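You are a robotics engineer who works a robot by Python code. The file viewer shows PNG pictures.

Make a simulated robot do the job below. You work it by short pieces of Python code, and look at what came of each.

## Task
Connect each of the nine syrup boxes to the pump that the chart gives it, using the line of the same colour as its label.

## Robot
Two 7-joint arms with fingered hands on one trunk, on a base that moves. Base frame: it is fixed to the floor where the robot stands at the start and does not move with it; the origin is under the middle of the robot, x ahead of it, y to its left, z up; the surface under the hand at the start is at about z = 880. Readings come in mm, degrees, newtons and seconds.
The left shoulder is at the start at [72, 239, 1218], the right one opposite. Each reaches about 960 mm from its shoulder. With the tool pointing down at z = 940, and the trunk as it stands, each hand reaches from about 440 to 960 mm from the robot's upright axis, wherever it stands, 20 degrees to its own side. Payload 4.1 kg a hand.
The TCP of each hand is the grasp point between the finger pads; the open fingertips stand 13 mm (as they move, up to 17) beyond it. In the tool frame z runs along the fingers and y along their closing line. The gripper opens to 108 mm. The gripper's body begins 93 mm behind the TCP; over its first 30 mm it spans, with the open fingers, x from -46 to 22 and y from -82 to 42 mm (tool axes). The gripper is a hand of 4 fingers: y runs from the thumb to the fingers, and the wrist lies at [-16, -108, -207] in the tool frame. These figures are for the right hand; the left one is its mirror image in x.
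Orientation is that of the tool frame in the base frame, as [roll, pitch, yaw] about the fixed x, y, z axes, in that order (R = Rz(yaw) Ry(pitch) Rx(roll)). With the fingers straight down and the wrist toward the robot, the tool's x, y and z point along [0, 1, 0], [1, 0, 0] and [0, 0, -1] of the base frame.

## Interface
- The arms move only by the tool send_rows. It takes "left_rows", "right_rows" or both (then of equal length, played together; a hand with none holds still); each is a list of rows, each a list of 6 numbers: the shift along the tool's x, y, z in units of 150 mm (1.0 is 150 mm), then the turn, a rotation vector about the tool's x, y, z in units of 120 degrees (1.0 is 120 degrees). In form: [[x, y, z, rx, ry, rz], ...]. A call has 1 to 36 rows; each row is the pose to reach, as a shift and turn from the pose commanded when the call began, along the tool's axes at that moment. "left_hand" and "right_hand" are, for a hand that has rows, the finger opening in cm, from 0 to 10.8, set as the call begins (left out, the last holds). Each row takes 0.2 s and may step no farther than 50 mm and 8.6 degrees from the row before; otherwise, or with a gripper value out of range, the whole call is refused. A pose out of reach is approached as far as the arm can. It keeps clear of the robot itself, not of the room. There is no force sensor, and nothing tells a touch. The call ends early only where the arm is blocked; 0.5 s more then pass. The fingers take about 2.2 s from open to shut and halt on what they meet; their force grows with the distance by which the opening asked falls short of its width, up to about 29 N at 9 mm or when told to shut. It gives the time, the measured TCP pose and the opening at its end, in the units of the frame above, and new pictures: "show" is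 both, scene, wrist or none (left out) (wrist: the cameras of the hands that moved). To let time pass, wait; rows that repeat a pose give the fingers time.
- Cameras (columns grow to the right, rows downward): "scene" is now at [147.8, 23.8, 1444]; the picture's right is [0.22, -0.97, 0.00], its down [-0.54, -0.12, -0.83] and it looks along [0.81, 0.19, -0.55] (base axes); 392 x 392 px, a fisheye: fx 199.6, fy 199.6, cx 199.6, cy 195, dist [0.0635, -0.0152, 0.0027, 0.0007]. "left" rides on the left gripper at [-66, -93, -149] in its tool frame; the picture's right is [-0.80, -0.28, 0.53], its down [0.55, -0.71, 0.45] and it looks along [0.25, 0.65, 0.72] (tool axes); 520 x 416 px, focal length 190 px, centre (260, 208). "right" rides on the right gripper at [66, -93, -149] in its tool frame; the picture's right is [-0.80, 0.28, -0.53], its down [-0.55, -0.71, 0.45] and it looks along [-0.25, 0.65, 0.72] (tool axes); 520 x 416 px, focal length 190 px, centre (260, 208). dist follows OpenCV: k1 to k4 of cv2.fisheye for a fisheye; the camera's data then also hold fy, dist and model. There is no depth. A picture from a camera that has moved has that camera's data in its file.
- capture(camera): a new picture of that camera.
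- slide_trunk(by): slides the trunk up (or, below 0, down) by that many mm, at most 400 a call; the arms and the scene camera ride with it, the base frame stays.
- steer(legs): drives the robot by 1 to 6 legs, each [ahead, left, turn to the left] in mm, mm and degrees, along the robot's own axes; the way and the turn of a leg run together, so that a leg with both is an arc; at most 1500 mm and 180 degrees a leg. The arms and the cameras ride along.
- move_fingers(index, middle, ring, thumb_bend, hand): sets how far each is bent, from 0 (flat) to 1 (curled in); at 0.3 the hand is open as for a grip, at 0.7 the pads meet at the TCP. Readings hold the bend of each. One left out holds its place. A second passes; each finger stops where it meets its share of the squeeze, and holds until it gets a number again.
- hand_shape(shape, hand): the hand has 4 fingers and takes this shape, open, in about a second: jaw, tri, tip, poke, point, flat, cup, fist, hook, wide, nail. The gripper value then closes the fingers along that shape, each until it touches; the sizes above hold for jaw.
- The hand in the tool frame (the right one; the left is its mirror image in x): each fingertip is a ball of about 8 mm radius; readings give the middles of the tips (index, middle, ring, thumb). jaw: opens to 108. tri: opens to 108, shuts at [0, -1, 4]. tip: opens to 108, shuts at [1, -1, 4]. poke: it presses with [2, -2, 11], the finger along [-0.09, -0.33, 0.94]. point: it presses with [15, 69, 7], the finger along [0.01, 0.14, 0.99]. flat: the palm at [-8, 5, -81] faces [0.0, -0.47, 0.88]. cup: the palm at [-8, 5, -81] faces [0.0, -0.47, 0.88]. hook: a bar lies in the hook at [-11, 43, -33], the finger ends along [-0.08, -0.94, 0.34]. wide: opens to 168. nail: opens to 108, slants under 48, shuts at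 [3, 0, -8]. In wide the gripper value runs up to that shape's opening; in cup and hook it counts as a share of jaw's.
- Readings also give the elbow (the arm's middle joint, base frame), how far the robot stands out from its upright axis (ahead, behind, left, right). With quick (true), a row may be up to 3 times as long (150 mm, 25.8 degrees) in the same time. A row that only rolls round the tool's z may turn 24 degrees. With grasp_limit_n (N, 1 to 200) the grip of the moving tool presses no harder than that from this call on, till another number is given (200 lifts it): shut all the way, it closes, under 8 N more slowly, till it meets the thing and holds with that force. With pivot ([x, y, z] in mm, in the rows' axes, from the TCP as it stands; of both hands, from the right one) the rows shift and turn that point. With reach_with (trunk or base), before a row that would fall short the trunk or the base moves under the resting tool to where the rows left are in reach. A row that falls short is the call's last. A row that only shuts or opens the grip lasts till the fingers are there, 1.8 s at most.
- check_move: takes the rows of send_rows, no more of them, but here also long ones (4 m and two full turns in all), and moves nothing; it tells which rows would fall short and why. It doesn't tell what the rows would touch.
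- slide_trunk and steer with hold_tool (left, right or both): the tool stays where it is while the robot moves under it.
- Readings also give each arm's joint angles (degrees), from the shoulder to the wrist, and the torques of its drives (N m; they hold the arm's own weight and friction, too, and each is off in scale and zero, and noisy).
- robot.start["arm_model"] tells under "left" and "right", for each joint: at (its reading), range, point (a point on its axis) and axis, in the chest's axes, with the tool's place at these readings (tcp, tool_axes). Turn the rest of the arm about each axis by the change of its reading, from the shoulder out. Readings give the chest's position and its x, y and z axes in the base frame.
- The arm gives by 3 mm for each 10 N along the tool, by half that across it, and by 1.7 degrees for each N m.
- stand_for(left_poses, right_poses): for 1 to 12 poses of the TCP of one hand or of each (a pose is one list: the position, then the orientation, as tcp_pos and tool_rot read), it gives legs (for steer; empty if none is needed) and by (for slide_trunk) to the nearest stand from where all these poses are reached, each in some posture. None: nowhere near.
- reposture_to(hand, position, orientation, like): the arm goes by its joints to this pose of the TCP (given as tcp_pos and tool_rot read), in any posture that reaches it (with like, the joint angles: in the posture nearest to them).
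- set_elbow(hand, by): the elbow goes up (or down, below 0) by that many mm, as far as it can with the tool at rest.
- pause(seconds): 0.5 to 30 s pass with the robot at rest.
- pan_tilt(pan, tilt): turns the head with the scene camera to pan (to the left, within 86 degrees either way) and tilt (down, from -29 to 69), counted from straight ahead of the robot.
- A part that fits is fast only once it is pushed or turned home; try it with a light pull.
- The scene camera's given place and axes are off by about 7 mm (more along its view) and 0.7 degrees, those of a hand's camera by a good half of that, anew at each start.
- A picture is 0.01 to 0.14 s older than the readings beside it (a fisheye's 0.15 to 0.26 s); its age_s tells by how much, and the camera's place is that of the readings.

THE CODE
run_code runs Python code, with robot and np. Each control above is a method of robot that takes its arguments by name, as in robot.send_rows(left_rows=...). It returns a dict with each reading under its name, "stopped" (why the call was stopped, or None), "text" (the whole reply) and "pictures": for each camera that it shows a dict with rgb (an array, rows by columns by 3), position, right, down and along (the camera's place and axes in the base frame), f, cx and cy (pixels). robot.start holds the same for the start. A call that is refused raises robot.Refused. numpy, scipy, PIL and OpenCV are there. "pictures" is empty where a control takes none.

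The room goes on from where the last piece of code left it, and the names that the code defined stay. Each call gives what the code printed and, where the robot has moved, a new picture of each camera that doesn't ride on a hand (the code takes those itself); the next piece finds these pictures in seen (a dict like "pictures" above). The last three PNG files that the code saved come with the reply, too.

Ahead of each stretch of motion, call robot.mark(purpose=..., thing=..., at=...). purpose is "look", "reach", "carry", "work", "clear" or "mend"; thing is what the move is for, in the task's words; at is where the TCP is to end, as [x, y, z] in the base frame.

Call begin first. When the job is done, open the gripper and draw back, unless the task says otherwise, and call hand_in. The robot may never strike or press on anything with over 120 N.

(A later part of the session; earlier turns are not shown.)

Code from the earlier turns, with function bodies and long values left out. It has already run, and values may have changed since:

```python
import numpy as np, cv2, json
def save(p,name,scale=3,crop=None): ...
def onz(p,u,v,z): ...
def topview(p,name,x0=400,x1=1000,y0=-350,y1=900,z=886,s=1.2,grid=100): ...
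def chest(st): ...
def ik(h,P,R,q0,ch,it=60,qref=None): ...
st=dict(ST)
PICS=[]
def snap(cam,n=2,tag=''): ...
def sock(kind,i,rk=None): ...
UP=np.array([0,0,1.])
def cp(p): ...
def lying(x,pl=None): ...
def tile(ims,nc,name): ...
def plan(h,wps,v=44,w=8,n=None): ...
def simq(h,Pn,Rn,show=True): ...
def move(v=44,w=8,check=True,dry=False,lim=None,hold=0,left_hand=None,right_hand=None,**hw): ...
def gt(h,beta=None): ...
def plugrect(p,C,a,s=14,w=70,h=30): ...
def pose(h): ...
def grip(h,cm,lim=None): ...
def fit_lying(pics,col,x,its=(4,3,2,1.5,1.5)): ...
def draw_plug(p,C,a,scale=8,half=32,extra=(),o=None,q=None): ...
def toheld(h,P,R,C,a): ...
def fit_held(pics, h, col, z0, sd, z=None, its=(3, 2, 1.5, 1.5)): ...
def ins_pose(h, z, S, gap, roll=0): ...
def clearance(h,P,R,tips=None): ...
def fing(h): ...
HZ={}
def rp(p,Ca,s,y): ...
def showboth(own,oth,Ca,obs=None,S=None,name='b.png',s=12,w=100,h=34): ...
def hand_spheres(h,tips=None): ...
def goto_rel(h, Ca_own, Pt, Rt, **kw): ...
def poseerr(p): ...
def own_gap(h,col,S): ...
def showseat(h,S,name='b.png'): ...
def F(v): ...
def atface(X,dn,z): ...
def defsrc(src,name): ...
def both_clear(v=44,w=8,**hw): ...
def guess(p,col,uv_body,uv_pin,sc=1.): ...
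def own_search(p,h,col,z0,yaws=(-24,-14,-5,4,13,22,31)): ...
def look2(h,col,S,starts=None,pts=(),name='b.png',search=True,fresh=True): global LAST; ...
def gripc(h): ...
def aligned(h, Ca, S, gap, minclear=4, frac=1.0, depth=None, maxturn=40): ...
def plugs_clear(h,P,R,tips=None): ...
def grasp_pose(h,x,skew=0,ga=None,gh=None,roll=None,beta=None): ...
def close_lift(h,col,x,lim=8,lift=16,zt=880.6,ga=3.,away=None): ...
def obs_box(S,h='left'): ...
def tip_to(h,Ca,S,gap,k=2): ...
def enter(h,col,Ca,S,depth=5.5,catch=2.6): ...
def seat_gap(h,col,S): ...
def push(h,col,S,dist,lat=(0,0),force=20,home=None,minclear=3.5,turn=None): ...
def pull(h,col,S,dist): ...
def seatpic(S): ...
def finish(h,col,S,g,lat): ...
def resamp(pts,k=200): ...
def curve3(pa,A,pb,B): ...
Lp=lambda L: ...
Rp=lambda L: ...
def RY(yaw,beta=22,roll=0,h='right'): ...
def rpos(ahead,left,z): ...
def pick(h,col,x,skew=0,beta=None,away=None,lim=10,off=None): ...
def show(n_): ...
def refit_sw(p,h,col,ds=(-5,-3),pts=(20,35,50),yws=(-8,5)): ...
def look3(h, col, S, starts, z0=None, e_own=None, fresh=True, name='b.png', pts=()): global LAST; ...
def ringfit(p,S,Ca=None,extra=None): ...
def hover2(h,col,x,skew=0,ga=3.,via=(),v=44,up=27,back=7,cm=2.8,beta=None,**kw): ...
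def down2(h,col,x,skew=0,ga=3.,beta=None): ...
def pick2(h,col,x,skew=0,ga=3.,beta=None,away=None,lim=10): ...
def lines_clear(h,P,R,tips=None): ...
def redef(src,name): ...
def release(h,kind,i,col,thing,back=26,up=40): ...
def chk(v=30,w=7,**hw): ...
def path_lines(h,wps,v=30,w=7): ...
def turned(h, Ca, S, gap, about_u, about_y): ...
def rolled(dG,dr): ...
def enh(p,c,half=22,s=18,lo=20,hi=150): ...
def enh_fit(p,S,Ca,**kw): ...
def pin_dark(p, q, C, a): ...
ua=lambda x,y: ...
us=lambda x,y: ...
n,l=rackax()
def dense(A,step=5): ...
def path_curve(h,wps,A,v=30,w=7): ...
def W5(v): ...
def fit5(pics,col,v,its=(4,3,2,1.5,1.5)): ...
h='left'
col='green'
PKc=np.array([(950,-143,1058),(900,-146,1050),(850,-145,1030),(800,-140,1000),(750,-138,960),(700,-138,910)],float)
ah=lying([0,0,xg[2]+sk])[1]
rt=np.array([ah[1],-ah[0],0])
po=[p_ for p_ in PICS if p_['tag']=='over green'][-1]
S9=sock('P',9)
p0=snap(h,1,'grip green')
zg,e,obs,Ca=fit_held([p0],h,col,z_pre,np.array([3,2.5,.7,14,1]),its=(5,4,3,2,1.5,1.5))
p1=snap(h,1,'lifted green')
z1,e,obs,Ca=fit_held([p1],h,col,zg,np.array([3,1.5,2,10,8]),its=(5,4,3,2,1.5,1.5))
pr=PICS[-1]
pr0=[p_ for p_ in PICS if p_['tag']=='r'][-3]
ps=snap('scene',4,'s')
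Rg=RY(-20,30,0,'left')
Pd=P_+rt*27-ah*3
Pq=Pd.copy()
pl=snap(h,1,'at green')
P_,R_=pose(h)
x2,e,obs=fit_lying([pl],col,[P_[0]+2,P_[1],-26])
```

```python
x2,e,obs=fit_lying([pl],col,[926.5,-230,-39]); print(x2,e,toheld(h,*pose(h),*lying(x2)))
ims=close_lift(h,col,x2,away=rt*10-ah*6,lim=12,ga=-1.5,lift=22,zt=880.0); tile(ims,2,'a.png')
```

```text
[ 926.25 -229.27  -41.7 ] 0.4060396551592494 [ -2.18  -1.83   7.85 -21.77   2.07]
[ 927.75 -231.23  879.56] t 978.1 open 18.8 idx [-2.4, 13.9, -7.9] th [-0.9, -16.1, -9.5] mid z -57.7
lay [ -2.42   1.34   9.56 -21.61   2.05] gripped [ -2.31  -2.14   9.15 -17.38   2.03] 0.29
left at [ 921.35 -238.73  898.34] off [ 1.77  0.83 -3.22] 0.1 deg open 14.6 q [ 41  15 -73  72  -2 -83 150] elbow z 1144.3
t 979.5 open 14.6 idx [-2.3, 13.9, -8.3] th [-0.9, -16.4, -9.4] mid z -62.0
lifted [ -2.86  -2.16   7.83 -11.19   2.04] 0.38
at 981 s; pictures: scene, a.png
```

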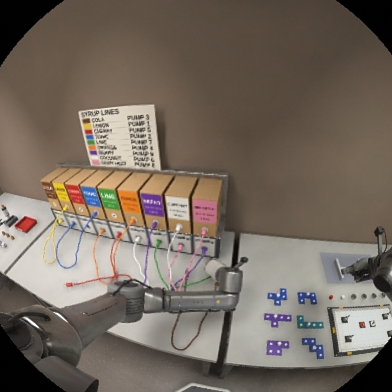

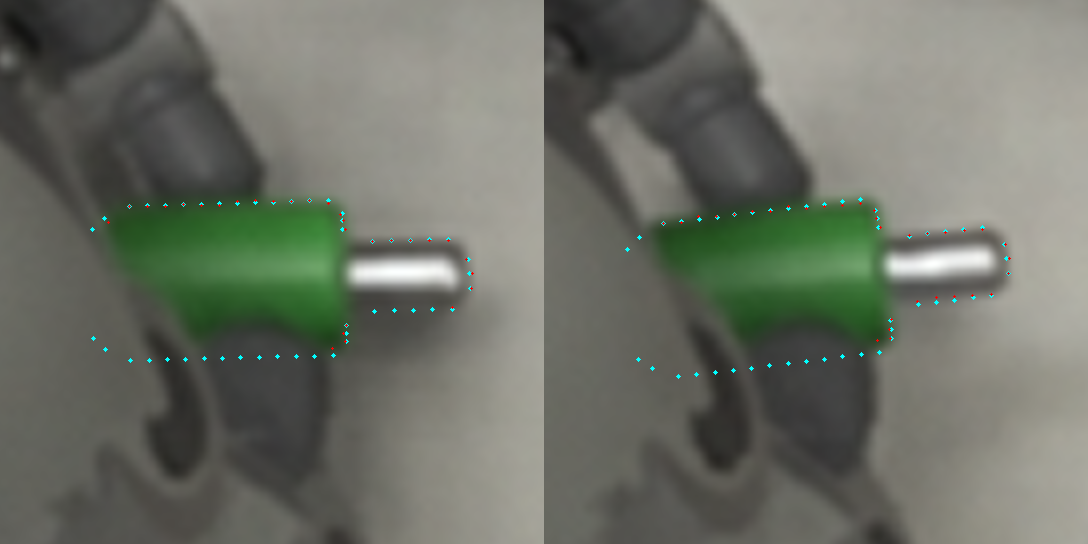

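```python
def LY(y,b=26,r=0): return RY(y,b,r,'left')
wl1=[(np.array([880,-285,930.]),LY(-38,28)),(np.array([790,-350,945.]),LY(-68)),(np.array([690,-365,950.]),LY(-95)),(np.array([610,-345,950.]),LY(-118))]
wl2=[(np.array([545,-270,950.]),LY(-155)),(np.array([520,-150,950.]),LY(-200)),(np.array([540,-10,945.]),LY(-245)),(np.array([590,130,930.]),LY(-278))]
print(chk(34,8,left=wl1)); both_clear(34,8,left=wl1)
print(chk(45,8.4,left=wl1+wl2))
Pn,Rn=plan('left',wl1+wl2,45,8.4); simq('left',Pn,Rn)
print([ (j['range']) for j in robot.start['arm_model']['left']['joints']] if 'joints' in robot.start['arm_model']['left'] else robot.start['arm_model']['left'])
```

```text
14 rows: every row is in reach
arms, rack, table, plugs: [[272, 273, 276, 270, 267, 271, 281, 298, 319, 333, 336, 343, 354, 358], [64, 82, 104, 129, 153, 177, 199, 220, 241, 262, 281, 300, 319, 326], [26, 38, 48, 54, 59, 62, 65, 67, 69, 70, 71, 71, 71, 71], [58, 83, 109, 130, 149, 169, 188, 207, 226, 245, 262, 278, 295, 301]]
32 rows: left hand would fall short: row 23, 24, 25, 26, 27, 28, 29, 30, 31, 32 (row 23: the arm would meet the robot's body; short by 8.0 mm and 112.0 degrees; another posture of the arm reaches the last pose; with reach_with the robot looks for a place from which the
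0 [ 910.7  -250.46  906.21] [ 33.3   11.28 -61.47  73.3  -12.   -79.94 137.6 ] 0 0 elbow [ 514.14  -74.09 1115.49]
3 [ 844.99 -309.96  935.44] [ 20.86  10.09 -53.26  90.94 -17.72 -73.27 106.58] 0 0 elbow [ 441.3   -75.68 1075.82]
6 [ 764.8  -352.12  945.92] [ 16.1   16.3  -57.86 105.44  -9.3  -67.    87.08] 0 0 elbow [ 405.19  -36.19 1070.57]
9 [ 674.1  -358.85  949.74] [ 15.39  28.06 -64.64 118.1    3.64 -58.21  71.19] 0 0 elbow [ 388.67   36.21 1092.15]
12 [ 599.77 -330.27  950.  ] [ 21.78  42.46 -73.4  125.91  21.42 -45.33  53.77] 0 0 elbow [ 409.42  116.45 1152.72]
15 [ 555.69 -279.73  950.  ] [ 37.51  53.72 -86.68 128.4   49.49 -32.23  25.41] 0 0 elbow [ 468.11  164.46 1244.41]
18 [ 534.   -217.05  950.  ] [ 48.94  57.18 -90.3  125.63  89.85 -38.25 -21.  ] 0 0 elbow [ 506.97  171.03 1302.32]
21 [ 523.25 -148.83  949.64] [ 46.07  57.11 -81.62 120.55 101.65 -62.47 -48.95] 0 0 elbow [ 498.73  172.63 1293.66]
24 [531.12 -72.32 947.22] [ 49.3   56.87 -84.04 116.24 102.24 -79.   -70.43] 0 0 elbow [ 511.67  169.01 1305.15]
27 [549.04  12.81 942.26] [ 55.97  58.13 -95.06 114.37  95.75 -86.39 -91.83] 0 0 elbow [ 527.88  168.66 1334.92]
30 [585.56 117.58 931.33] [  58.73   61.39 -104.72  110.79   80.42  -88.83 -116.32] 0 0 elbow [ 520.51  180.17 1355.7 ]
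31 [590. 130. 930.] [  58.56   61.96 -105.42  110.33   78.04  -88.79 -119.23] 0 0 elbow [ 517.35  182.64 1356.82]
{'at': [4.46, 57.53, 4.98, 133.18, 48.26, -88.13, 34.04], 'range': [[-66.0, 170.0], [-23.0, 147.0], [-147.0, 147.0], [2.0, 144.0], [-164.0, 164.0], [-115.0, 115.0], [-172.0, 172.0]], 'point': [[66.3, 163.7, 0.8], [68.0, 237.3, 1.0], [75.0, 334.2, -60.3], [122.5, 561.1, -198.5], [216.9, 521.8, -157.4], [398.4, 450.0, -28.7], [431.7, 450.1, -72.4]], 'axis': [[0.0009, -0.9549, -0.297], [0.9967, -0.0231, 0.0773], [-0.0609, -0.8438, 0.5332], [0.1392, -0.5361, -0.8326], [-0.679, 0.5603, -0.4743], [-0.4452, -0.8281, -0.3408], [-0.6056, -0.0019, 0.7958]], 'slides': [False, False, False, False, False, False, False], 'tcp': [507.6, 434.3, -235.2], 'tool_axes': [[-0.0003, 1.0, 0.0022], [1.0, 0.0003, 0.0047], [0.0047, 0.0022, -1.0]]}
at 988 s; pictures: scene
```

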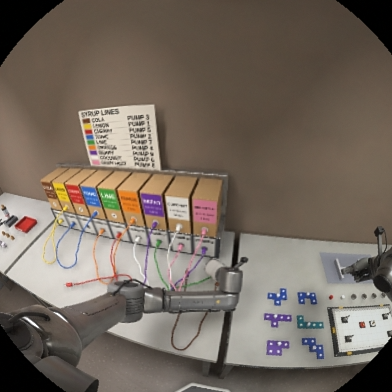

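```python
robot.mark(purpose='carry',thing="green line out from under the other lines",at=[610.,-345.,950.])
move(left=wl1,v=28,w=7,left_hand=0,lim=14); print(fing(h))
pl=snap('left',1,'l'); pr=snap('right',1,'r'); ps=snap('scene',3,'s')
save(pl,'a.png',2); save(ps,'b.png',7,crop=(90,200,260,380)); save(pr,'c.png',2)
```

```text
left at [ 607.59 -343.25  950.52] off [-2.41  1.75  0.52] 0.2 deg open 12.8 q [  47   44 -104  122   -8  -39  104] elbow z 1238.2
t 992.5 open 12.8 idx [-3.8, 12.5, -7.8] th [-0.5, -15.5, -8.8] mid z -62.7
at 993 s; pictures: scene, a.png, b.png, c.png
```

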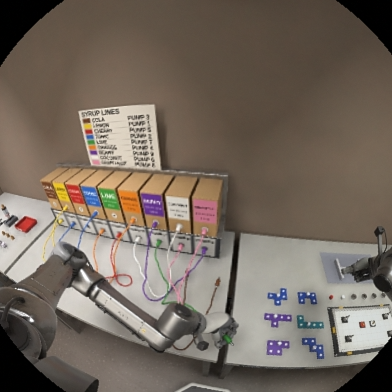

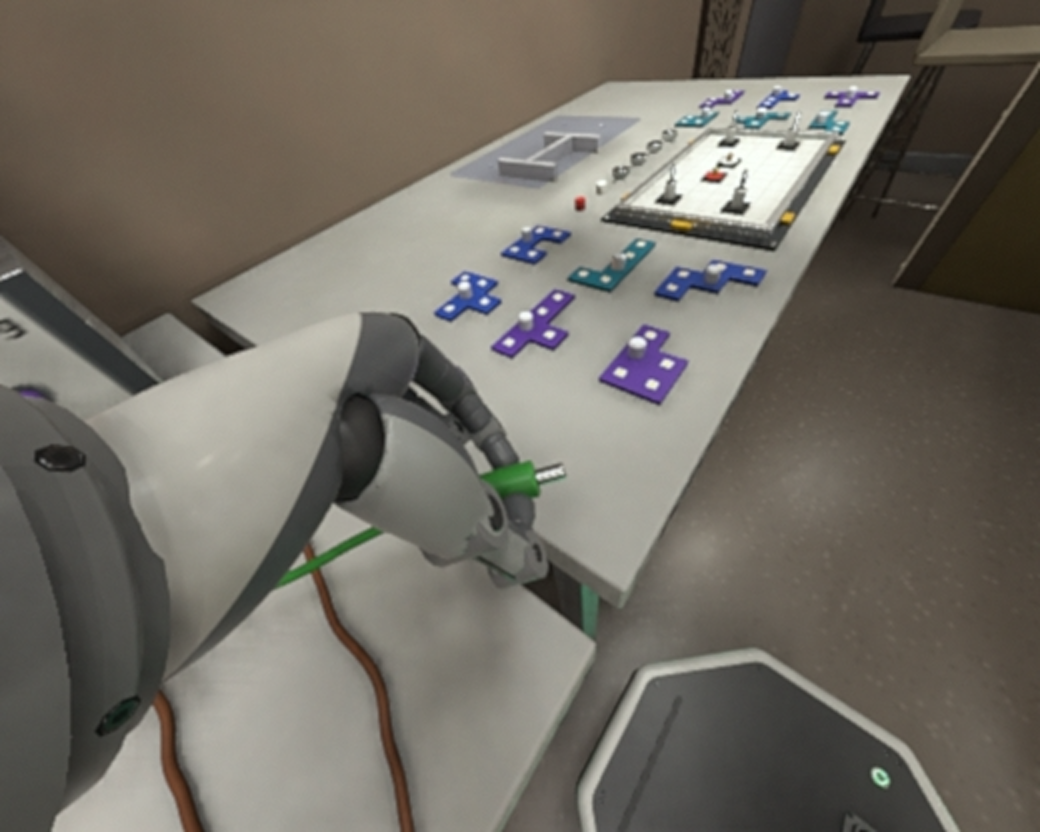

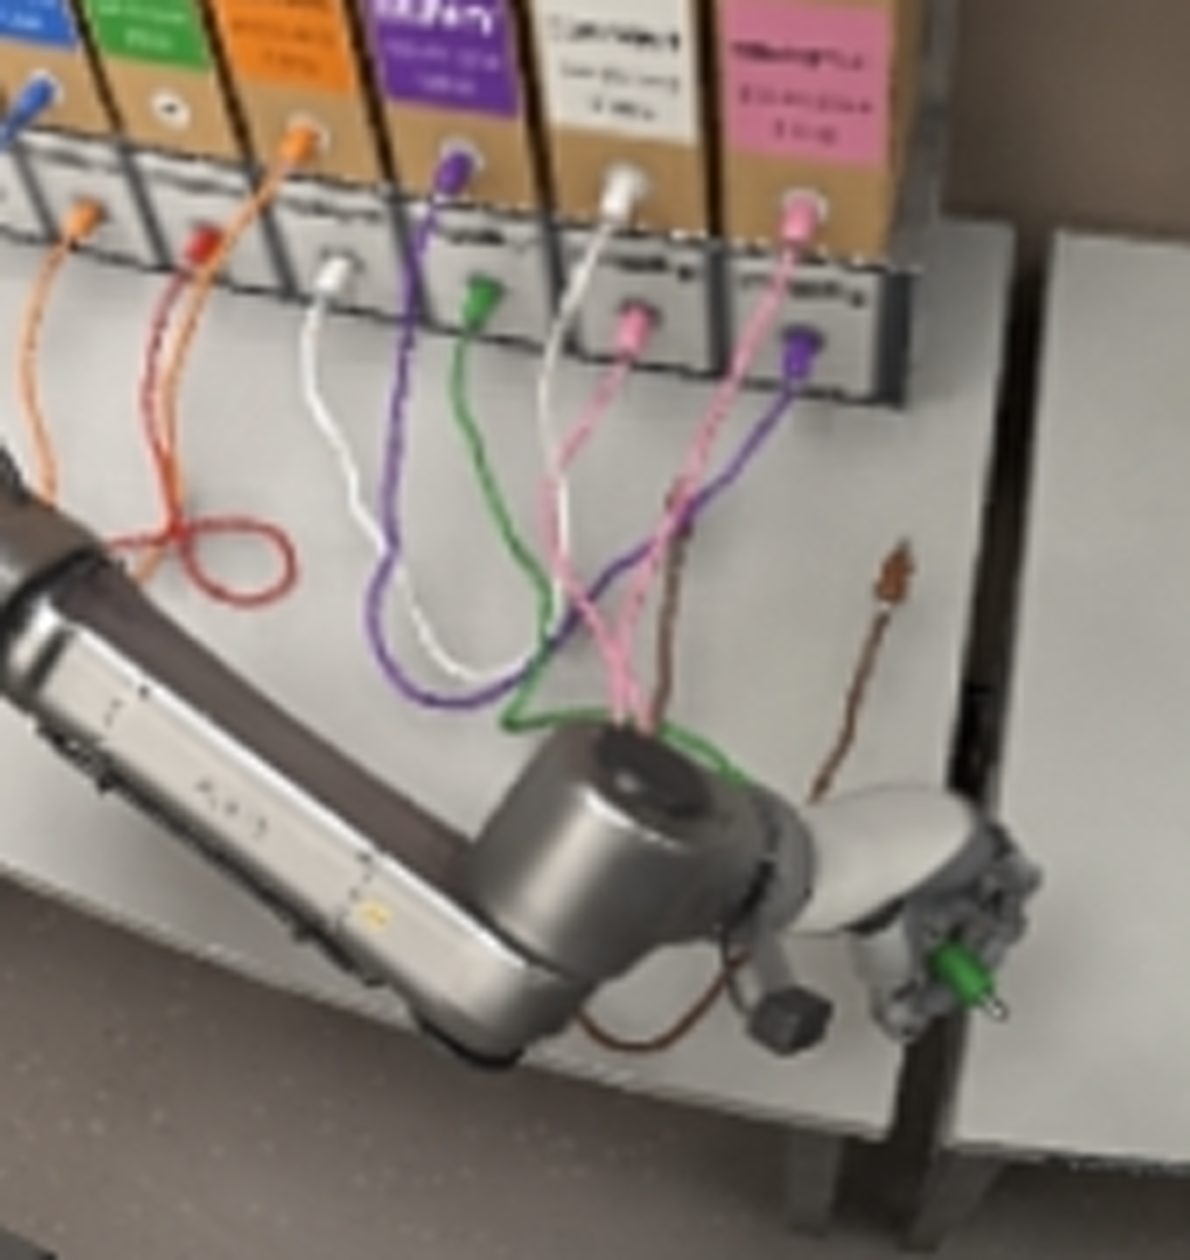

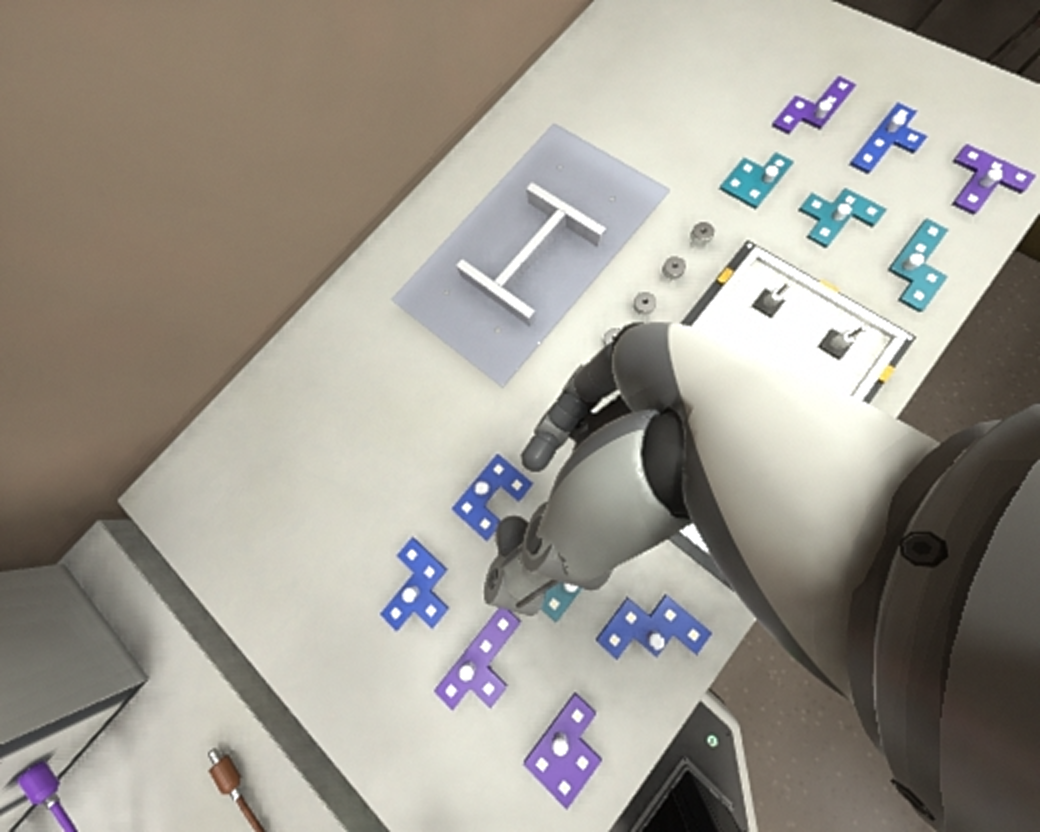

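```python
cands={
'a':[(np.array([545,-270,950.]),LY(-140)),(np.array([510,-150,950.]),LY(-165)),(np.array([505,-10,945.]),LY(-195)),(np.array([525,110,935.]),LY(-235)),(np.array([560,200,915.]),LY(-270))],
'b':[(np.array([545,-270,950.]),LY(-135)),(np.array([510,-150,950.]),LY(-150)),(np.array([505,-10,945.]),LY(-175)),(np.array([525,110,935.]),LY(-220)),(np.array([560,200,915.]),LY(-270))],
'c':[(np.array([545,-270,950.]),LY(-150,15)),(np.array([510,-150,950.]),LY(-190,15)),(np.array([505,-10,945.]),LY(-230,15)),(np.array([525,110,935.]),LY(-255,20)),(np.array([560,200,915.]),LY(-270))],
'd':[(np.array([545,-270,950.]),LY(-140,35)),(np.array([510,-150,950.]),LY(-165,35)),(np.array([505,-10,945.]),LY(-195,35)),(np.array([525,110,935.]),LY(-235,30)),(np.array([560,200,915.]),LY(-270))]}
for k,w_ in cands.items(): print(k,chk(45,8.4,left=w_))
```

```text
a 20 rows: every row is in reach
b 21 rows: every row is in reach
c 20 rows: every row is in reach
d 20 rows: every row is in reach
at 993 s; pictures: scene
```

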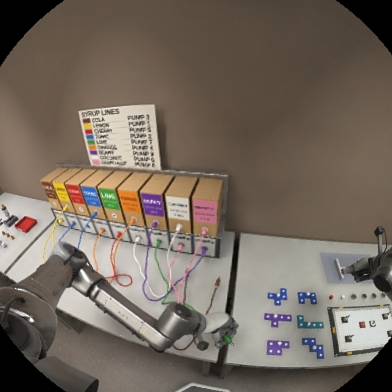

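```python
cands={
'e':[(np.array([530,-300,955.]),LY(-135)),(np.array([470,-170,960.]),LY(-155)),(np.array([450,-30,960.]),LY(-185)),(np.array([470,100,950.]),LY(-222)),(np.array([540,200,925.]),LY(-265))],
'f':[(np.array([535,-295,955.]),LY(-138)),(np.array([485,-165,960.]),LY(-165)),(np.array([470,-30,960.]),LY(-198)),(np.array([485,100,950.]),LY(-232)),(np.array([540,200,925.]),LY(-265))]}
for k,w_ in cands.items(): print(k,chk(36,8,left=w_)); both_clear(36,8,left=w_); print(path_lines('left',w_),path_curve('left',w_,PKc))
```

```text
e 22 rows: every row is in reach
arms, rack, table, plugs: [[357, 357, 357, 357, 357, 356, 356, 355, 355, 355, 356, 356, 357, 357, 357, 357, 357, 357, 356, 356, 356, 356], [340, 361, 368, 369, 368, 365, 358, 347, 334, 320, 305, 290, 275, 263, 252, 242, 232, 224, 218, 214, 212, 212], [72, 73, 75, 77, 80, 83, 86, 88, 87, 86, 84, 81, 77, 74, 71, 68, 65, 60, 56, 51, 47, 45], [312, 325, 333, 333, 331, 329, 325, 312, 298, 284, 271, 258, 245, 232, 220, 209, 199, 191, 184, 180, 177, 177]]
{} [172, 174, 176, 176, 175, 175, 177, 180, 185, 190, 197, 206, 216, 224, 232, 242, 252, 261, 260, 254, 249, 244, 241, 239, 239]
f 20 rows: every row is in reach
arms, rack, table, plugs: [[357, 357, 357, 356, 356, 355, 354, 354, 355, 356, 356, 356, 356, 357, 357, 356, 356, 356, 356, 356], [338, 353, 353, 348, 340, 330, 319, 305, 292, 280, 269, 258, 248, 240, 234, 227, 220, 215, 213, 212], [72, 73, 75, 77, 78, 80, 81, 82, 81, 81, 79, 77, 75, 72, 69, 65, 59, 53, 47, 45], [310, 317, 318, 311, 303, 296, 287, 272, 258, 246, 234, 224, 215, 207, 201, 194, 187, 182, 178, 177]]
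{} [171, 171, 172, 170, 168, 167, 167, 169, 173, 178, 185, 194, 203, 213, 224, 236, 238, 239, 238, 236, 236, 238, 239]
at 993 s; pictures: scene
```

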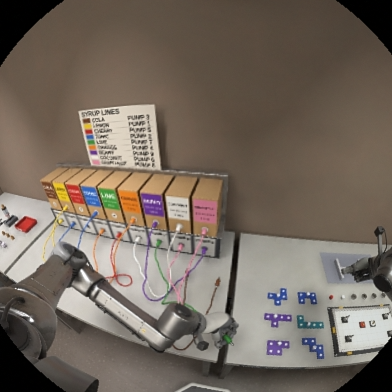

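```python
robot.mark(purpose='carry',thing="green line round the other lines",at=[555.,205.,881.])
move(left=cands['e'],v=36,w=8,left_hand=0,lim=14); print(fing(h))
pl=snap('left',1,'l'); ps=snap('scene',3,'s')
save(pl,'a.png',2); save(ps,'b.png',6,crop=(50,200,250,380))
z1,e,obs,Ca=fit_held([pl],h,col,HZ[h],np.array([3,1.5,2,10,12]),its=(5,4,3,2,1.5,1.5)); print(z1,e); tile([draw_plug(pl,*Ca,8,40,o=obs[0],q=obs[0]['q'])],1,'c.png')
```

```text
left at [544.21 198.31 924.05] off [ 4.21 -1.69 -0.95] 0.3 deg open 12.7 q [  67   64 -124   83  -84   71   37] elbow z 1399.4
t 998.4 open 12.7 idx [-1.9, 14.0, -8.1] th [-0.5, -15.5, -8.8] mid z -62.7
[-2.68 -1.51  7.04  0.    7.65] 0.3743338439994249
at 999 s; pictures: scene, a.png, b.png, c.png
```

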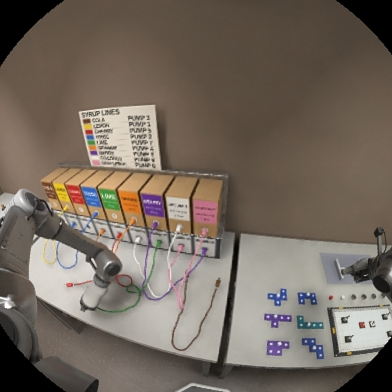

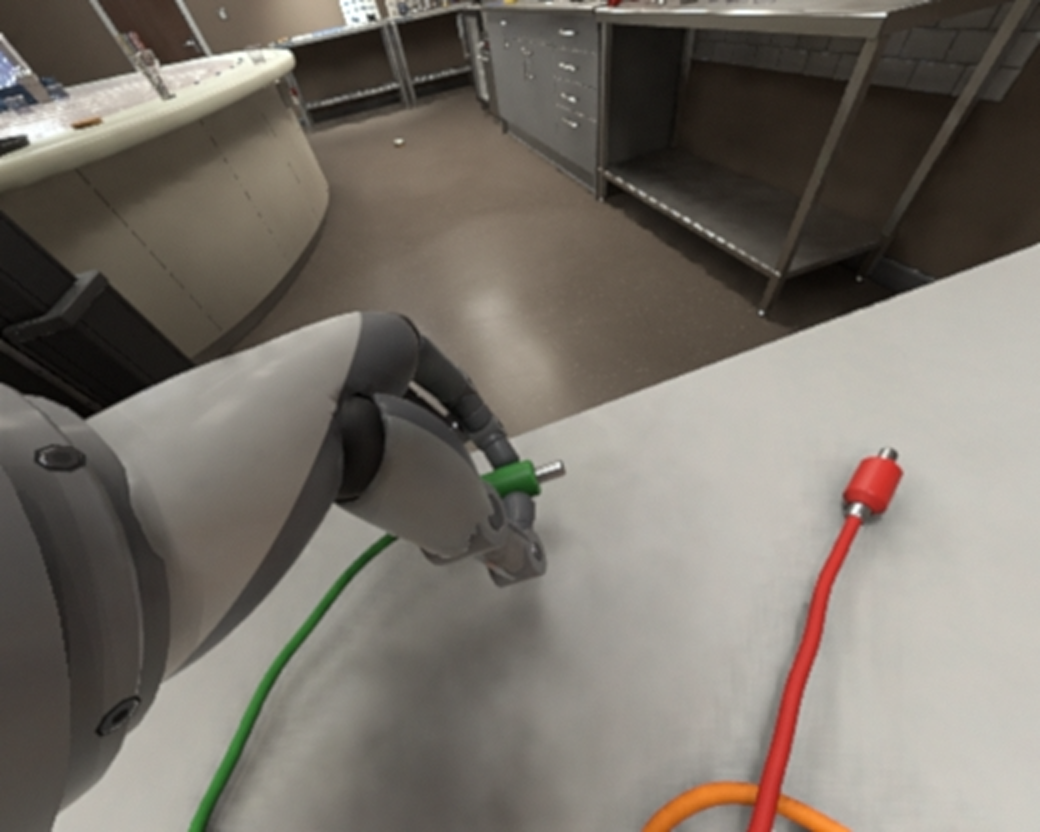

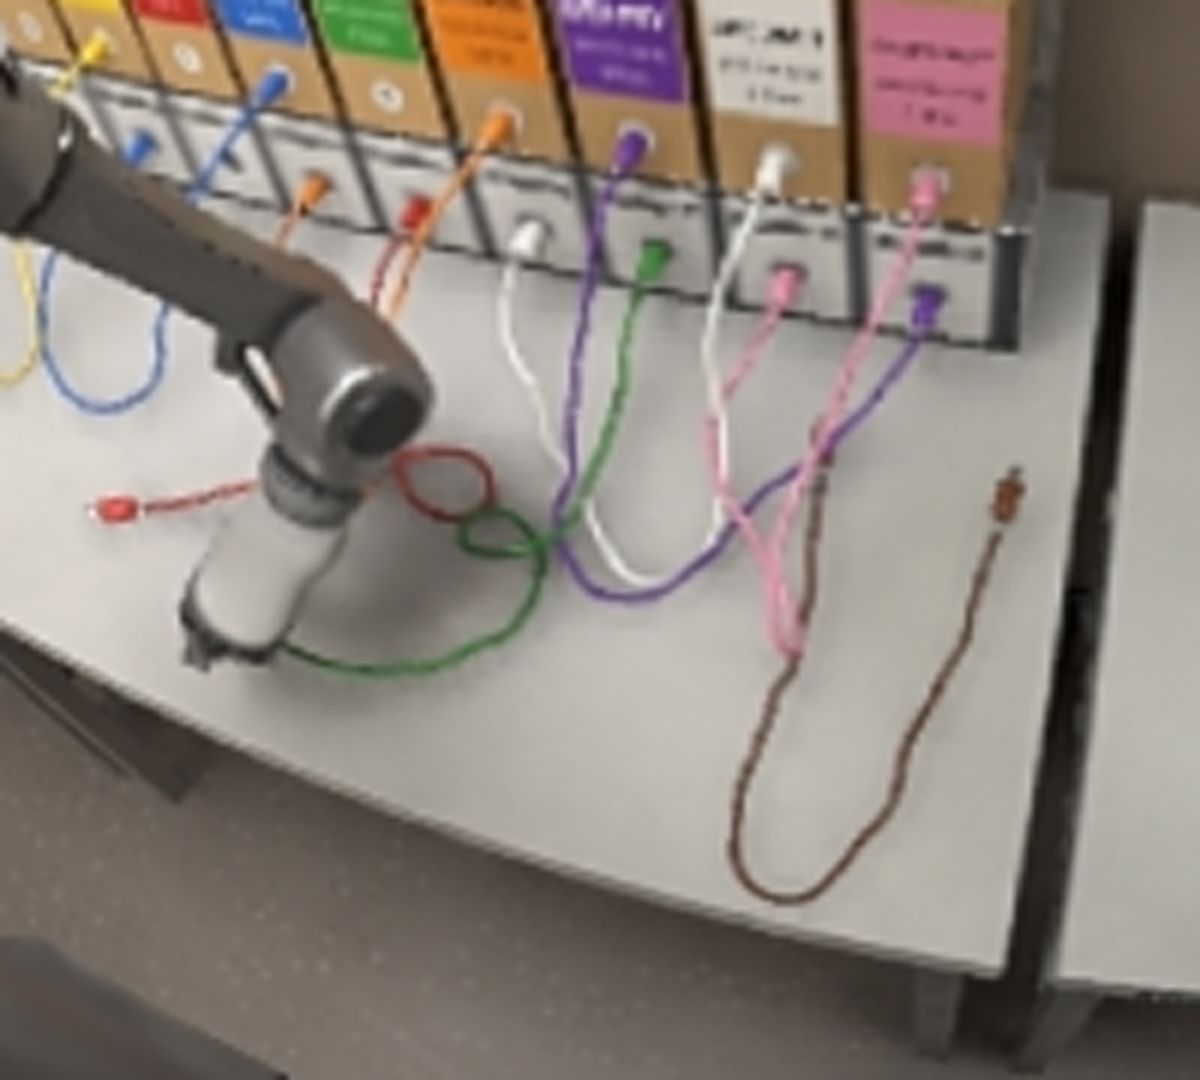

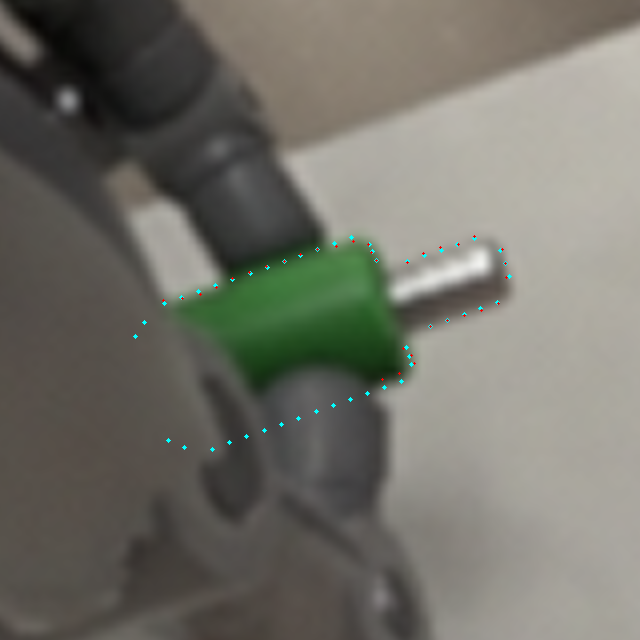

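```python
ps=snap('scene',8,'s')
topview(cp(ps),'a.png',480,1020,-330,450,890,1.8,50); save(ps,'b.png',16,crop=(105,260,165,320))
G_=np.array([(648,275),(630,330),(620,400),(600,470),(570,520),(545,545),(500,553),(465,540),(470,518),(505,507),(535,530),(543,570),(515,625),(460,657),(380,672),(290,650)])/6.+[50,200]
zz=[939,925,905,897,895,890,886,886,890,893,895,895,890,886,895,920]
G3=np.array([onz(cp(ps),u,v,z_) for (u,v),z_ in zip(G_,zz)]); print(np.round(G3).astype(int).tolist(),np.linalg.norm(np.diff(G3,axis=0),axis=1).sum(),np.linalg.norm(G3[-1]-pose('left')[0]))
```

```text
[[925, 73, 939], [879, 67, 925], [829, 51, 905], [771, 38, 897], [726, 38, 895], [703, 47, 890], [685, 76, 886], [683, 105, 886], [699, 110, 890], [717, 89, 893], [708, 57, 895], [682, 35, 895], [639, 34, 890], [603, 58, 886], [565, 97, 895], [543, 148, 920]] 613.3380986844261 50.3222098467167
at 999 s; pictures: a.png, b.png
```

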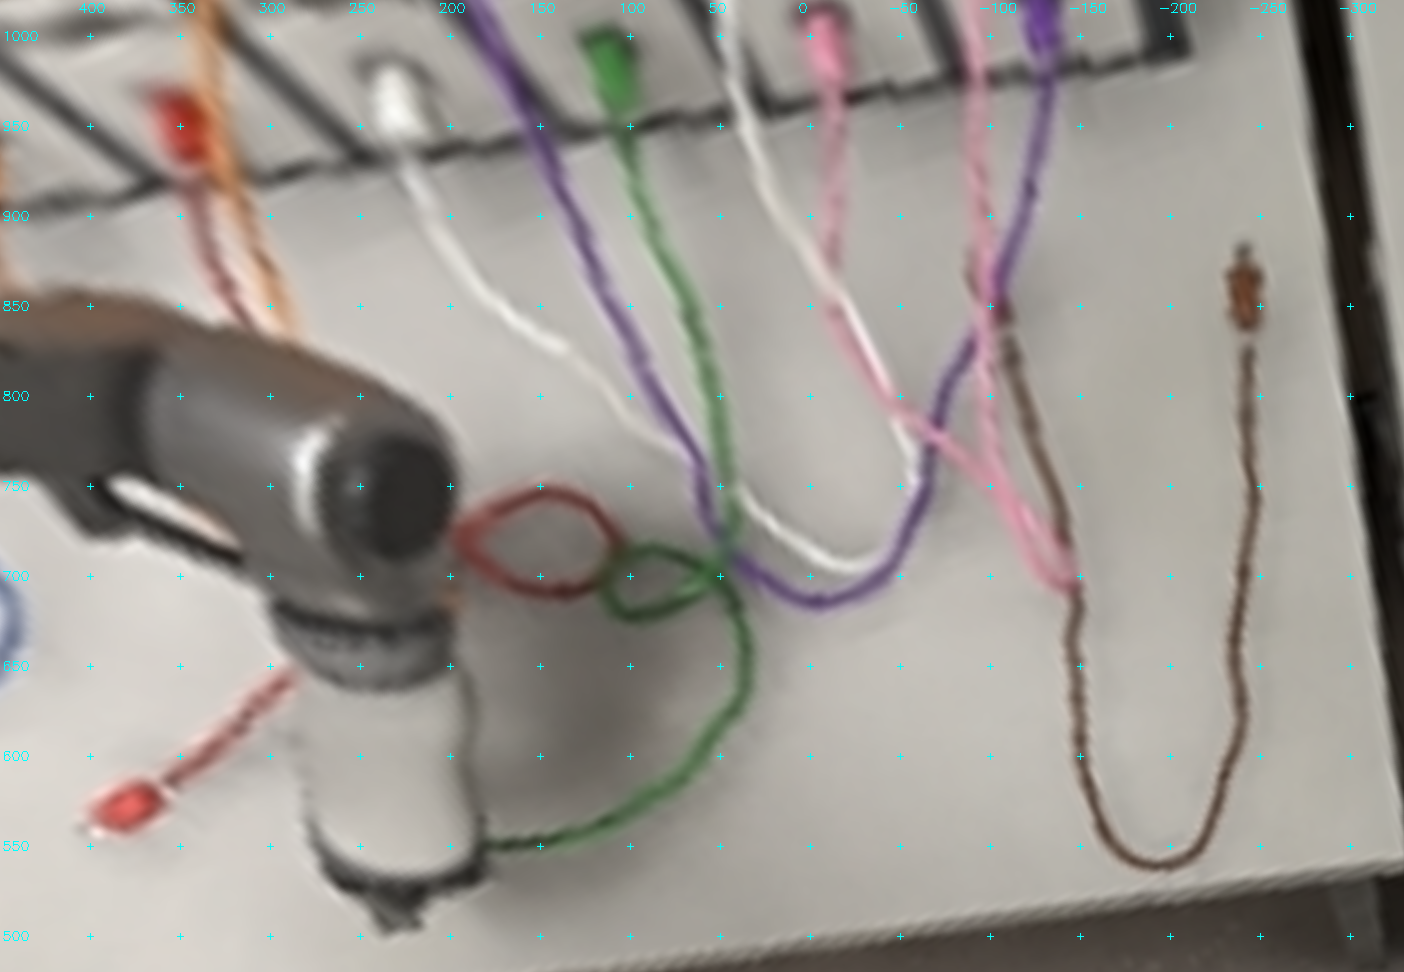

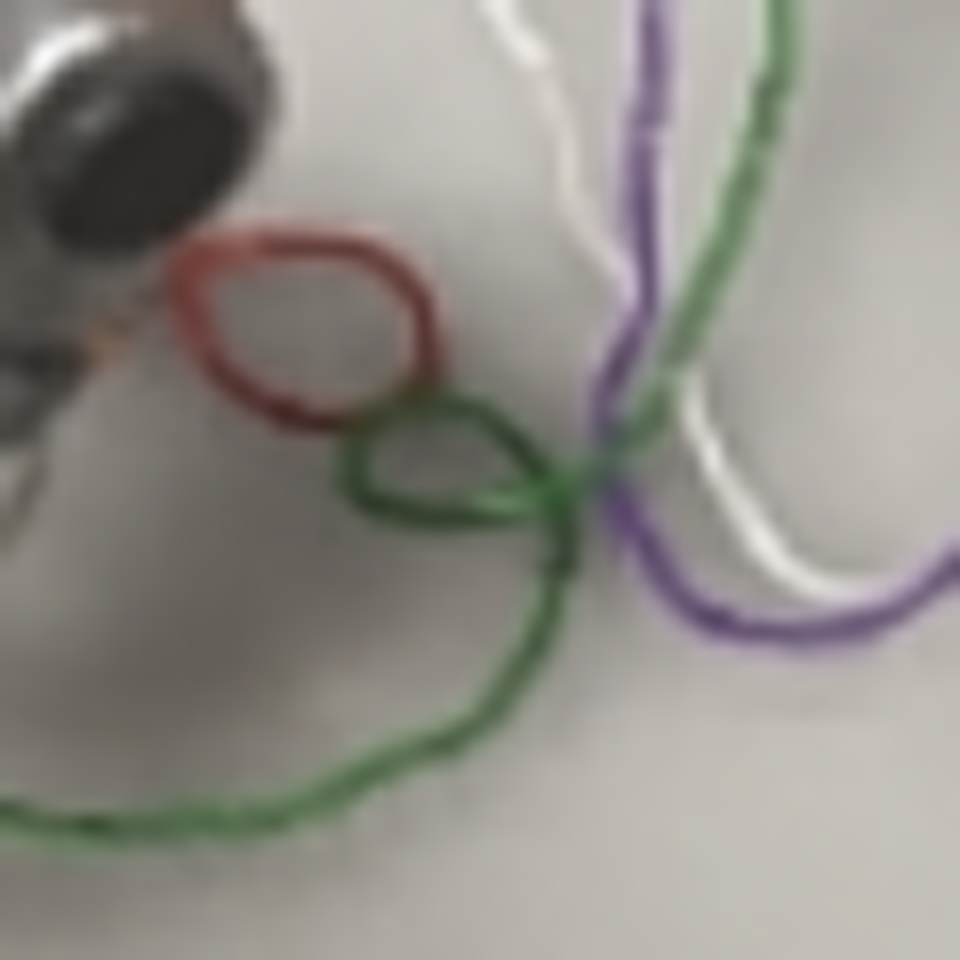

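```python
HZ['left']=z1.copy()
Rl=LY(-282,26); Pl=np.array([582,205,881.5])
wl=[(np.array([565,203,905.]),LY(-275,26)),(Pl,Rl)]
print(chk(14,4,left=wl),clearance('left',Pl,Rl),lines_clear('left',Pl,Rl))
S=sock('P',9); zn=np.array([4.,0,8.8,0,-3]); Pp,Rp=ins_pose('right',zn,S,-13,70); up_=Rp@gt('right')[1]
print(Pp,clearance('right',Pp,Rp),lines_clear('right',Pp,Rp),plugs_clear('right',Pp,Rp))
wr=[(np.array([880,-400,1050.]),RY(18,30,55)),(Pp+up_*70-n*22,Rp),(Pp+up_*30-n*4,Rp)]
print(chk(36,8,right=wr)); both_clear(36,8,right=wr); print(path_lines('right',wr),path_curve('right',wr,PKc))
```

```text
6 rows: every row is in reach (np.float64(231.6), np.float64(1.6)) {}
[ 965.17 -134.07  936.31] (np.float64(14.3), np.float64(14.1)) {'P9': 5.0, 'B9': 30.0} {'P9': 4.9}
17 rows: every row is in reach
arms, rack, table, plugs: [[356, 356, 356, 356, 356, 356, 356, 356, 356, 356, 356, 355, 349, 336, 311, 286, 278], [449, 417, 385, 353, 322, 291, 260, 230, 200, 170, 140, 112, 85, 59, 41, 25, 20], [233, 221, 208, 195, 183, 170, 158, 145, 132, 116, 101, 85, 70, 55, 40, 28, 24], [499, 465, 431, 398, 364, 331, 297, 264, 231, 198, 166, 136, 106, 80, 59, 29, 19]]
{'P9': 26.9} [494, 466, 437, 409, 381, 352, 324, 296, 268, 240, 213, 186, 160, 134, 111, 89, 70, 55, 49, 49]
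at 999 s; pictures: scene
```

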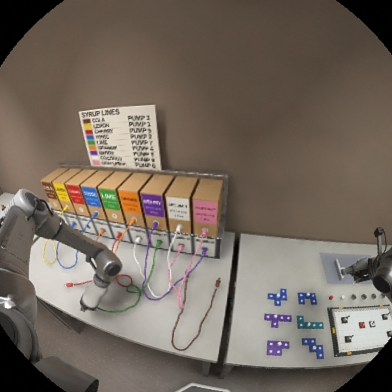

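```python
robot.mark(purpose='carry',thing="green line's plug to the free table",at=F(Pl))
move(left=wl,v=14,w=4,left_hand=0,lim=12)
robot.mark(purpose='clear',thing="green line's plug",at=F(Pl+UP*150))
grip('left',2.7)
pl=snap('left',1,'l'); save(pl,'a.png',2)
c_,C_=chest(st); fw=C_[:,0].copy(); fw[2]=0; fw/=np.linalg.norm(fw); lf=np.array([-fw[1],fw[0],0]); B0=np.r_[st['robot x, y, heading'][:2],0]
P_,R_=pose('left')
for k,w_ in {'a':[(P_+UP*45,R_),(np.array([560,150,1020.]),LY(-230)),(np.array([560,80,1090.]),LY(-160)),(np.array([640,50,1130.]),LY(-90,28,10)),(B0+fw*540+lf*330+UP*1150,LY(-35,30,25))]}.items():
    print(k,chk(44,8.4,left=w_)); cands[k]=w_
```

```text
left at [579.99 205.13 882.56] off [-2.01  0.13  1.06] 0.5 deg open 12.7 q [  65   56 -126   77  -94   69   30] elbow z 1365.9
left opening 26.4 tips [[-2.4, 21.7, -7.6], [9.1, -4.5, -52.2], [27.0, -6.9, -61.3], [-0.3, -22.3, -8.4]] t 1001.7
a 32 rows: left hand would fall short: row 23 (row 23: joint 7 at its end (1 is at the shoulder); short by 1.0 mm and 22.0 degrees; another posture of the arm reaches the last pose; with reach_with the robot looks for a place from which the rows are in reach)
at 1002 s; pictures: scene, a.png
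```

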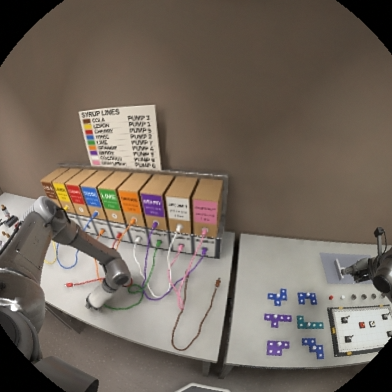

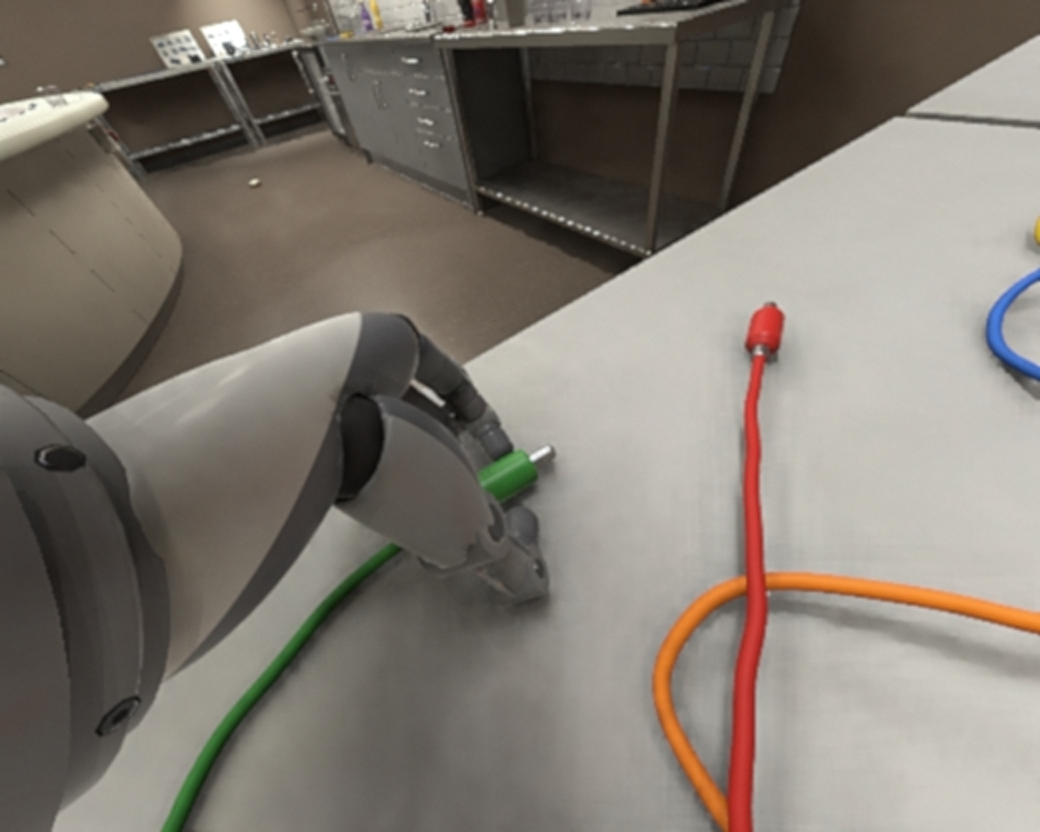

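```python
Plt=B0+fw*560+lf*300+UP*1150; Rlt=LY(-35,30,25)
tests={
'b':[(P_+UP*45,R_),(np.array([520,110,990.]),LY(-235)),(np.array([500,-20,1020.]),LY(-185)),(np.array([560,-110,1060.]),LY(-130)),(np.array([660,-80,1110.]),LY(-80,28,10)),(Plt,Rlt)],
'c':[(P_+UP*45,R_),(np.array([560,150,1000.]),LY(-235,15)),(np.array([580,80,1040.]),LY(-170,5)),(np.array([640,40,1090.]),LY(-110,5,10)),(Plt,Rlt)],
'd':[(P_+UP*45,R_),(np.array([560,150,1000.]),LY(-235,30,-15)),(np.array([580,80,1040.]),LY(-170,30,-30)),(np.array([640,40,1090.]),LY(-110,30,-15)),(Plt,Rlt)],
'e':[(P_+UP*45,R_),(np.array([560,150,1000.]),LY(-235,26,15)),(np.array([580,80,1040.]),LY(-170,26,35)),(np.array([640,40,1090.]),LY(-110,26,35)),(Plt,Rlt)],
'f':[(P_+UP*45,R_),(np.array([560,150,1000.]),LY(-235,35)),(np.array([580,80,1040.]),LY(-170,45)),(np.array([640,40,1090.]),LY(-110,45,10)),(Plt,Rlt)]}
for k,w_ in tests.items():
    try: print(k,chk(46,8.5,left=w_))
    except Exception as e: print(k,str(e)[:150])
```

```text
b 32 rows: left hand would fall short: row 23, 24, 25, 26, 27 (row 23: joint 3, 4 at its end (1 is at the shoulder); short by 4.0 mm and 78.0 degrees; another posture of the arm reaches the last pose; with reach_with the robot looks for a place from which the rows are in
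c 33 rows: every row is in reach
d 33 rows: every row is in reach
e 32 rows: every row is in reach
f 31 rows: left hand would fall short: row 26, 27, 28, 29, 30, 31 (row 26: joint 3, 5 at its end (1 is at the shoulder); short by 6.0 mm and 3.0 degrees; another posture of the arm reaches the last pose; with reach_with the robot looks for a place from which the rows are
at 1002 s; pictures: scene
```

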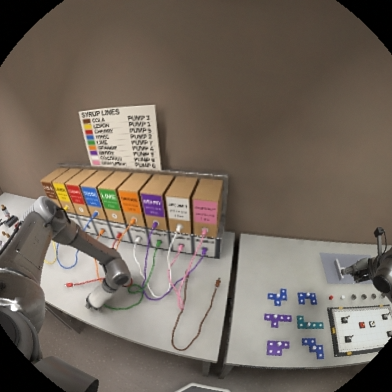

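```python
for k in 'cde':
    Pn,Rn=plan('left',tests[k],46,8.5); q=np.array(st['left_joint angles']); ch=chest(st); o_=[]
    for p_,R__ in zip(Pn,Rn): q=ik('left',p_,R__,q,ch,it=14)[0]; o_.append(q.copy())
    print(k); print(np.round(o_[::4]+[o_[-1]]).astype(int))
Pp,Rp=ins_pose('right',zn,S,-13,62); up_=Rp@gt('right')[1]
wr=[(np.array([880,-400,1050.]),RY(18,30,50)),(Pp+up_*70-n*22,Rp),(Pp+up_*30-n*4,Rp)]
for k in 'cd':
    both_clear(46,8.5,right=wr,left=tests[k]); print(path_lines('left',tests[k]),path_lines('right',wr),min(path_curve('right',wr,PKc)))
```

```text
c
[[  61   62 -112   80 -100   78   29]
 [  55   72  -96   82  -81   86   37]
 [  49   80  -87   85  -62   79   52]
 [  37   88  -77   94  -48   61   71]
 [  32   94  -72  106  -46   37   99]
 [  53   96  -86  113  -78   26  164]
 [  40   91  -59  112  -97   40  171]
 [  26   -2   49  124 -163  114  171]
 [  35  -16   58  133 -163  114  171]
 [  35  -16   58  133 -163  114  171]]
d
[[  61   62 -112   80 -100   78   29]
 [  60   63 -104   72  -78   96   36]
 [  57   64 -104   62  -51  102   44]
 [  47   70  -95   62  -27   99   56]
 [  32   80  -81   79  -11   76   71]
 [  18   92  -68  105    6   38   78]
 [   5   93  -47  124   29   -1   83]
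 [  10   84  -36  132   40  -40  105]
 [  22   70  -32  132   50  -75  123]
 [  22   70  -32  132   50  -75  123]]
e
[[  61   62 -112   81 -101   78   30]
 [  56   72  -96   89  -91   83   53]
 [  55   76  -90   93  -82   80   82]
 [  55   77  -87   94  -78   75  115]
 [  57   79  -87   94  -72   68  144]
 [  65   83  -98   95  -60   56  167]
 [ 103   80 -146  104  -29   24  171]
 [ 103   85 -141  128   48  -22  129]
 [  58   87  -82  133   47  -52  141]]
arms, rack, table, plugs: [[355, 356, 356, 356, 356, 356, 356, 356, 356, 356, 356, 357, 357, 357, 357, 357, 357, 357, 357, 356, 356, 355, 352, 345, 330, 314, 299, 278, 217, 180, 143, 107, 92], [208, 197, 186, 179, 174, 172, 174, 177, 182, 191, 202, 215, 230, 247, 237, 222, 207, 191, 176, 161, 146, 131, 117, 103, 90, 77, 65, 54, 46, 38, 30, 23, 20], [27, 58, 71, 83, 96, 108, 119, 126, 130, 135, 141, 146, 151, 156, 152, 146, 140, 133, 126, 119, 112, 105, 98, 91, 84, 77, 70, 63, 56, 49, 42, 34, 32], [167, 164, 161, 158, 158, 162, 169, 176, 186, 197, 211, 226, 242, 259, 271, 254, 237, 221, 204, 188, 171, 155, 139, 123, 108, 93, 78, 65, 54, 46, 40, 24, 19]]
{} {'P9': 27.4, 'B9': 37.6} 42
arms, rack, table, plugs: [[355, 355, 355, 355, 355, 355, 355, 355, 355, 356, 356, 356, 356, 356, 357, 357, 357, 357, 357, 358, 358, 357, 354, 352, 338, 321, 302, 282, 257, 232, 208, 185, 178], [207, 190, 170, 152, 137, 125, 116, 109, 107, 109, 116, 127, 142, 160, 181, 200, 207, 191, 176, 161, 146, 131, 117, 103, 90, 77, 65, 54, 46, 38, 30, 23, 20], [27, 57, 68, 79, 89, 99, 109, 114, 117, 121, 124, 127, 131, 134, 138, 146, 140, 133, 126, 119, 112, 105, 98, 91, 84, 77, 70, 63, 56, 49, 42, 34, 32], [167, 154, 137, 124, 114, 102, 92, 86, 85, 90, 101, 117, 135, 156, 172, 189, 209, 221, 204, 188, 171, 155, 139, 123, 108, 93, 78, 65, 54, 46, 40, 24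, 19]]
{} {'P9': 27.4, 'B9': 37.6} 42
at 1002 s; pictures: none, as the robot has not moved
```

```python
h='right'; col='purple'
robot.mark(purpose='mend',thing='purple plug in pump 9',at=F(Pp))
move(right=wr,left=tests['d'],v=46,w=8.4,right_hand=2.7)
pr=snap('right',1,'r'); pl=snap('left',1,'l'); ps=snap('scene',3,'s')
print(ringfit(pr,S,(S-n*14,n)))
save(pr,'a.png',2); save(ps,'b.png',6,crop=(50,200,250,380)); tile([plugrect(pr,S-n*13.25,n,s=12,w=90,h=40)],1,'c.png')
```

```text
right at [ 962.51 -159.93  947.65] off [-0.72  1.61 -1.58] 0.3 deg open 26.9 q [ 42  -1 -46  60  19 -57 171] elbow z 1148.0
left at [ 764.51   -4.57 1150.89] off [0.63 2.4  0.89] 0.3 deg open 26.3 q [ 19  64 -25 133  49 -82 119] elbow z 1271.7
([0.03, 0.33, 0.01], 36)
at 1010 s; pictures: scene, a.png, b.png, c.png
```

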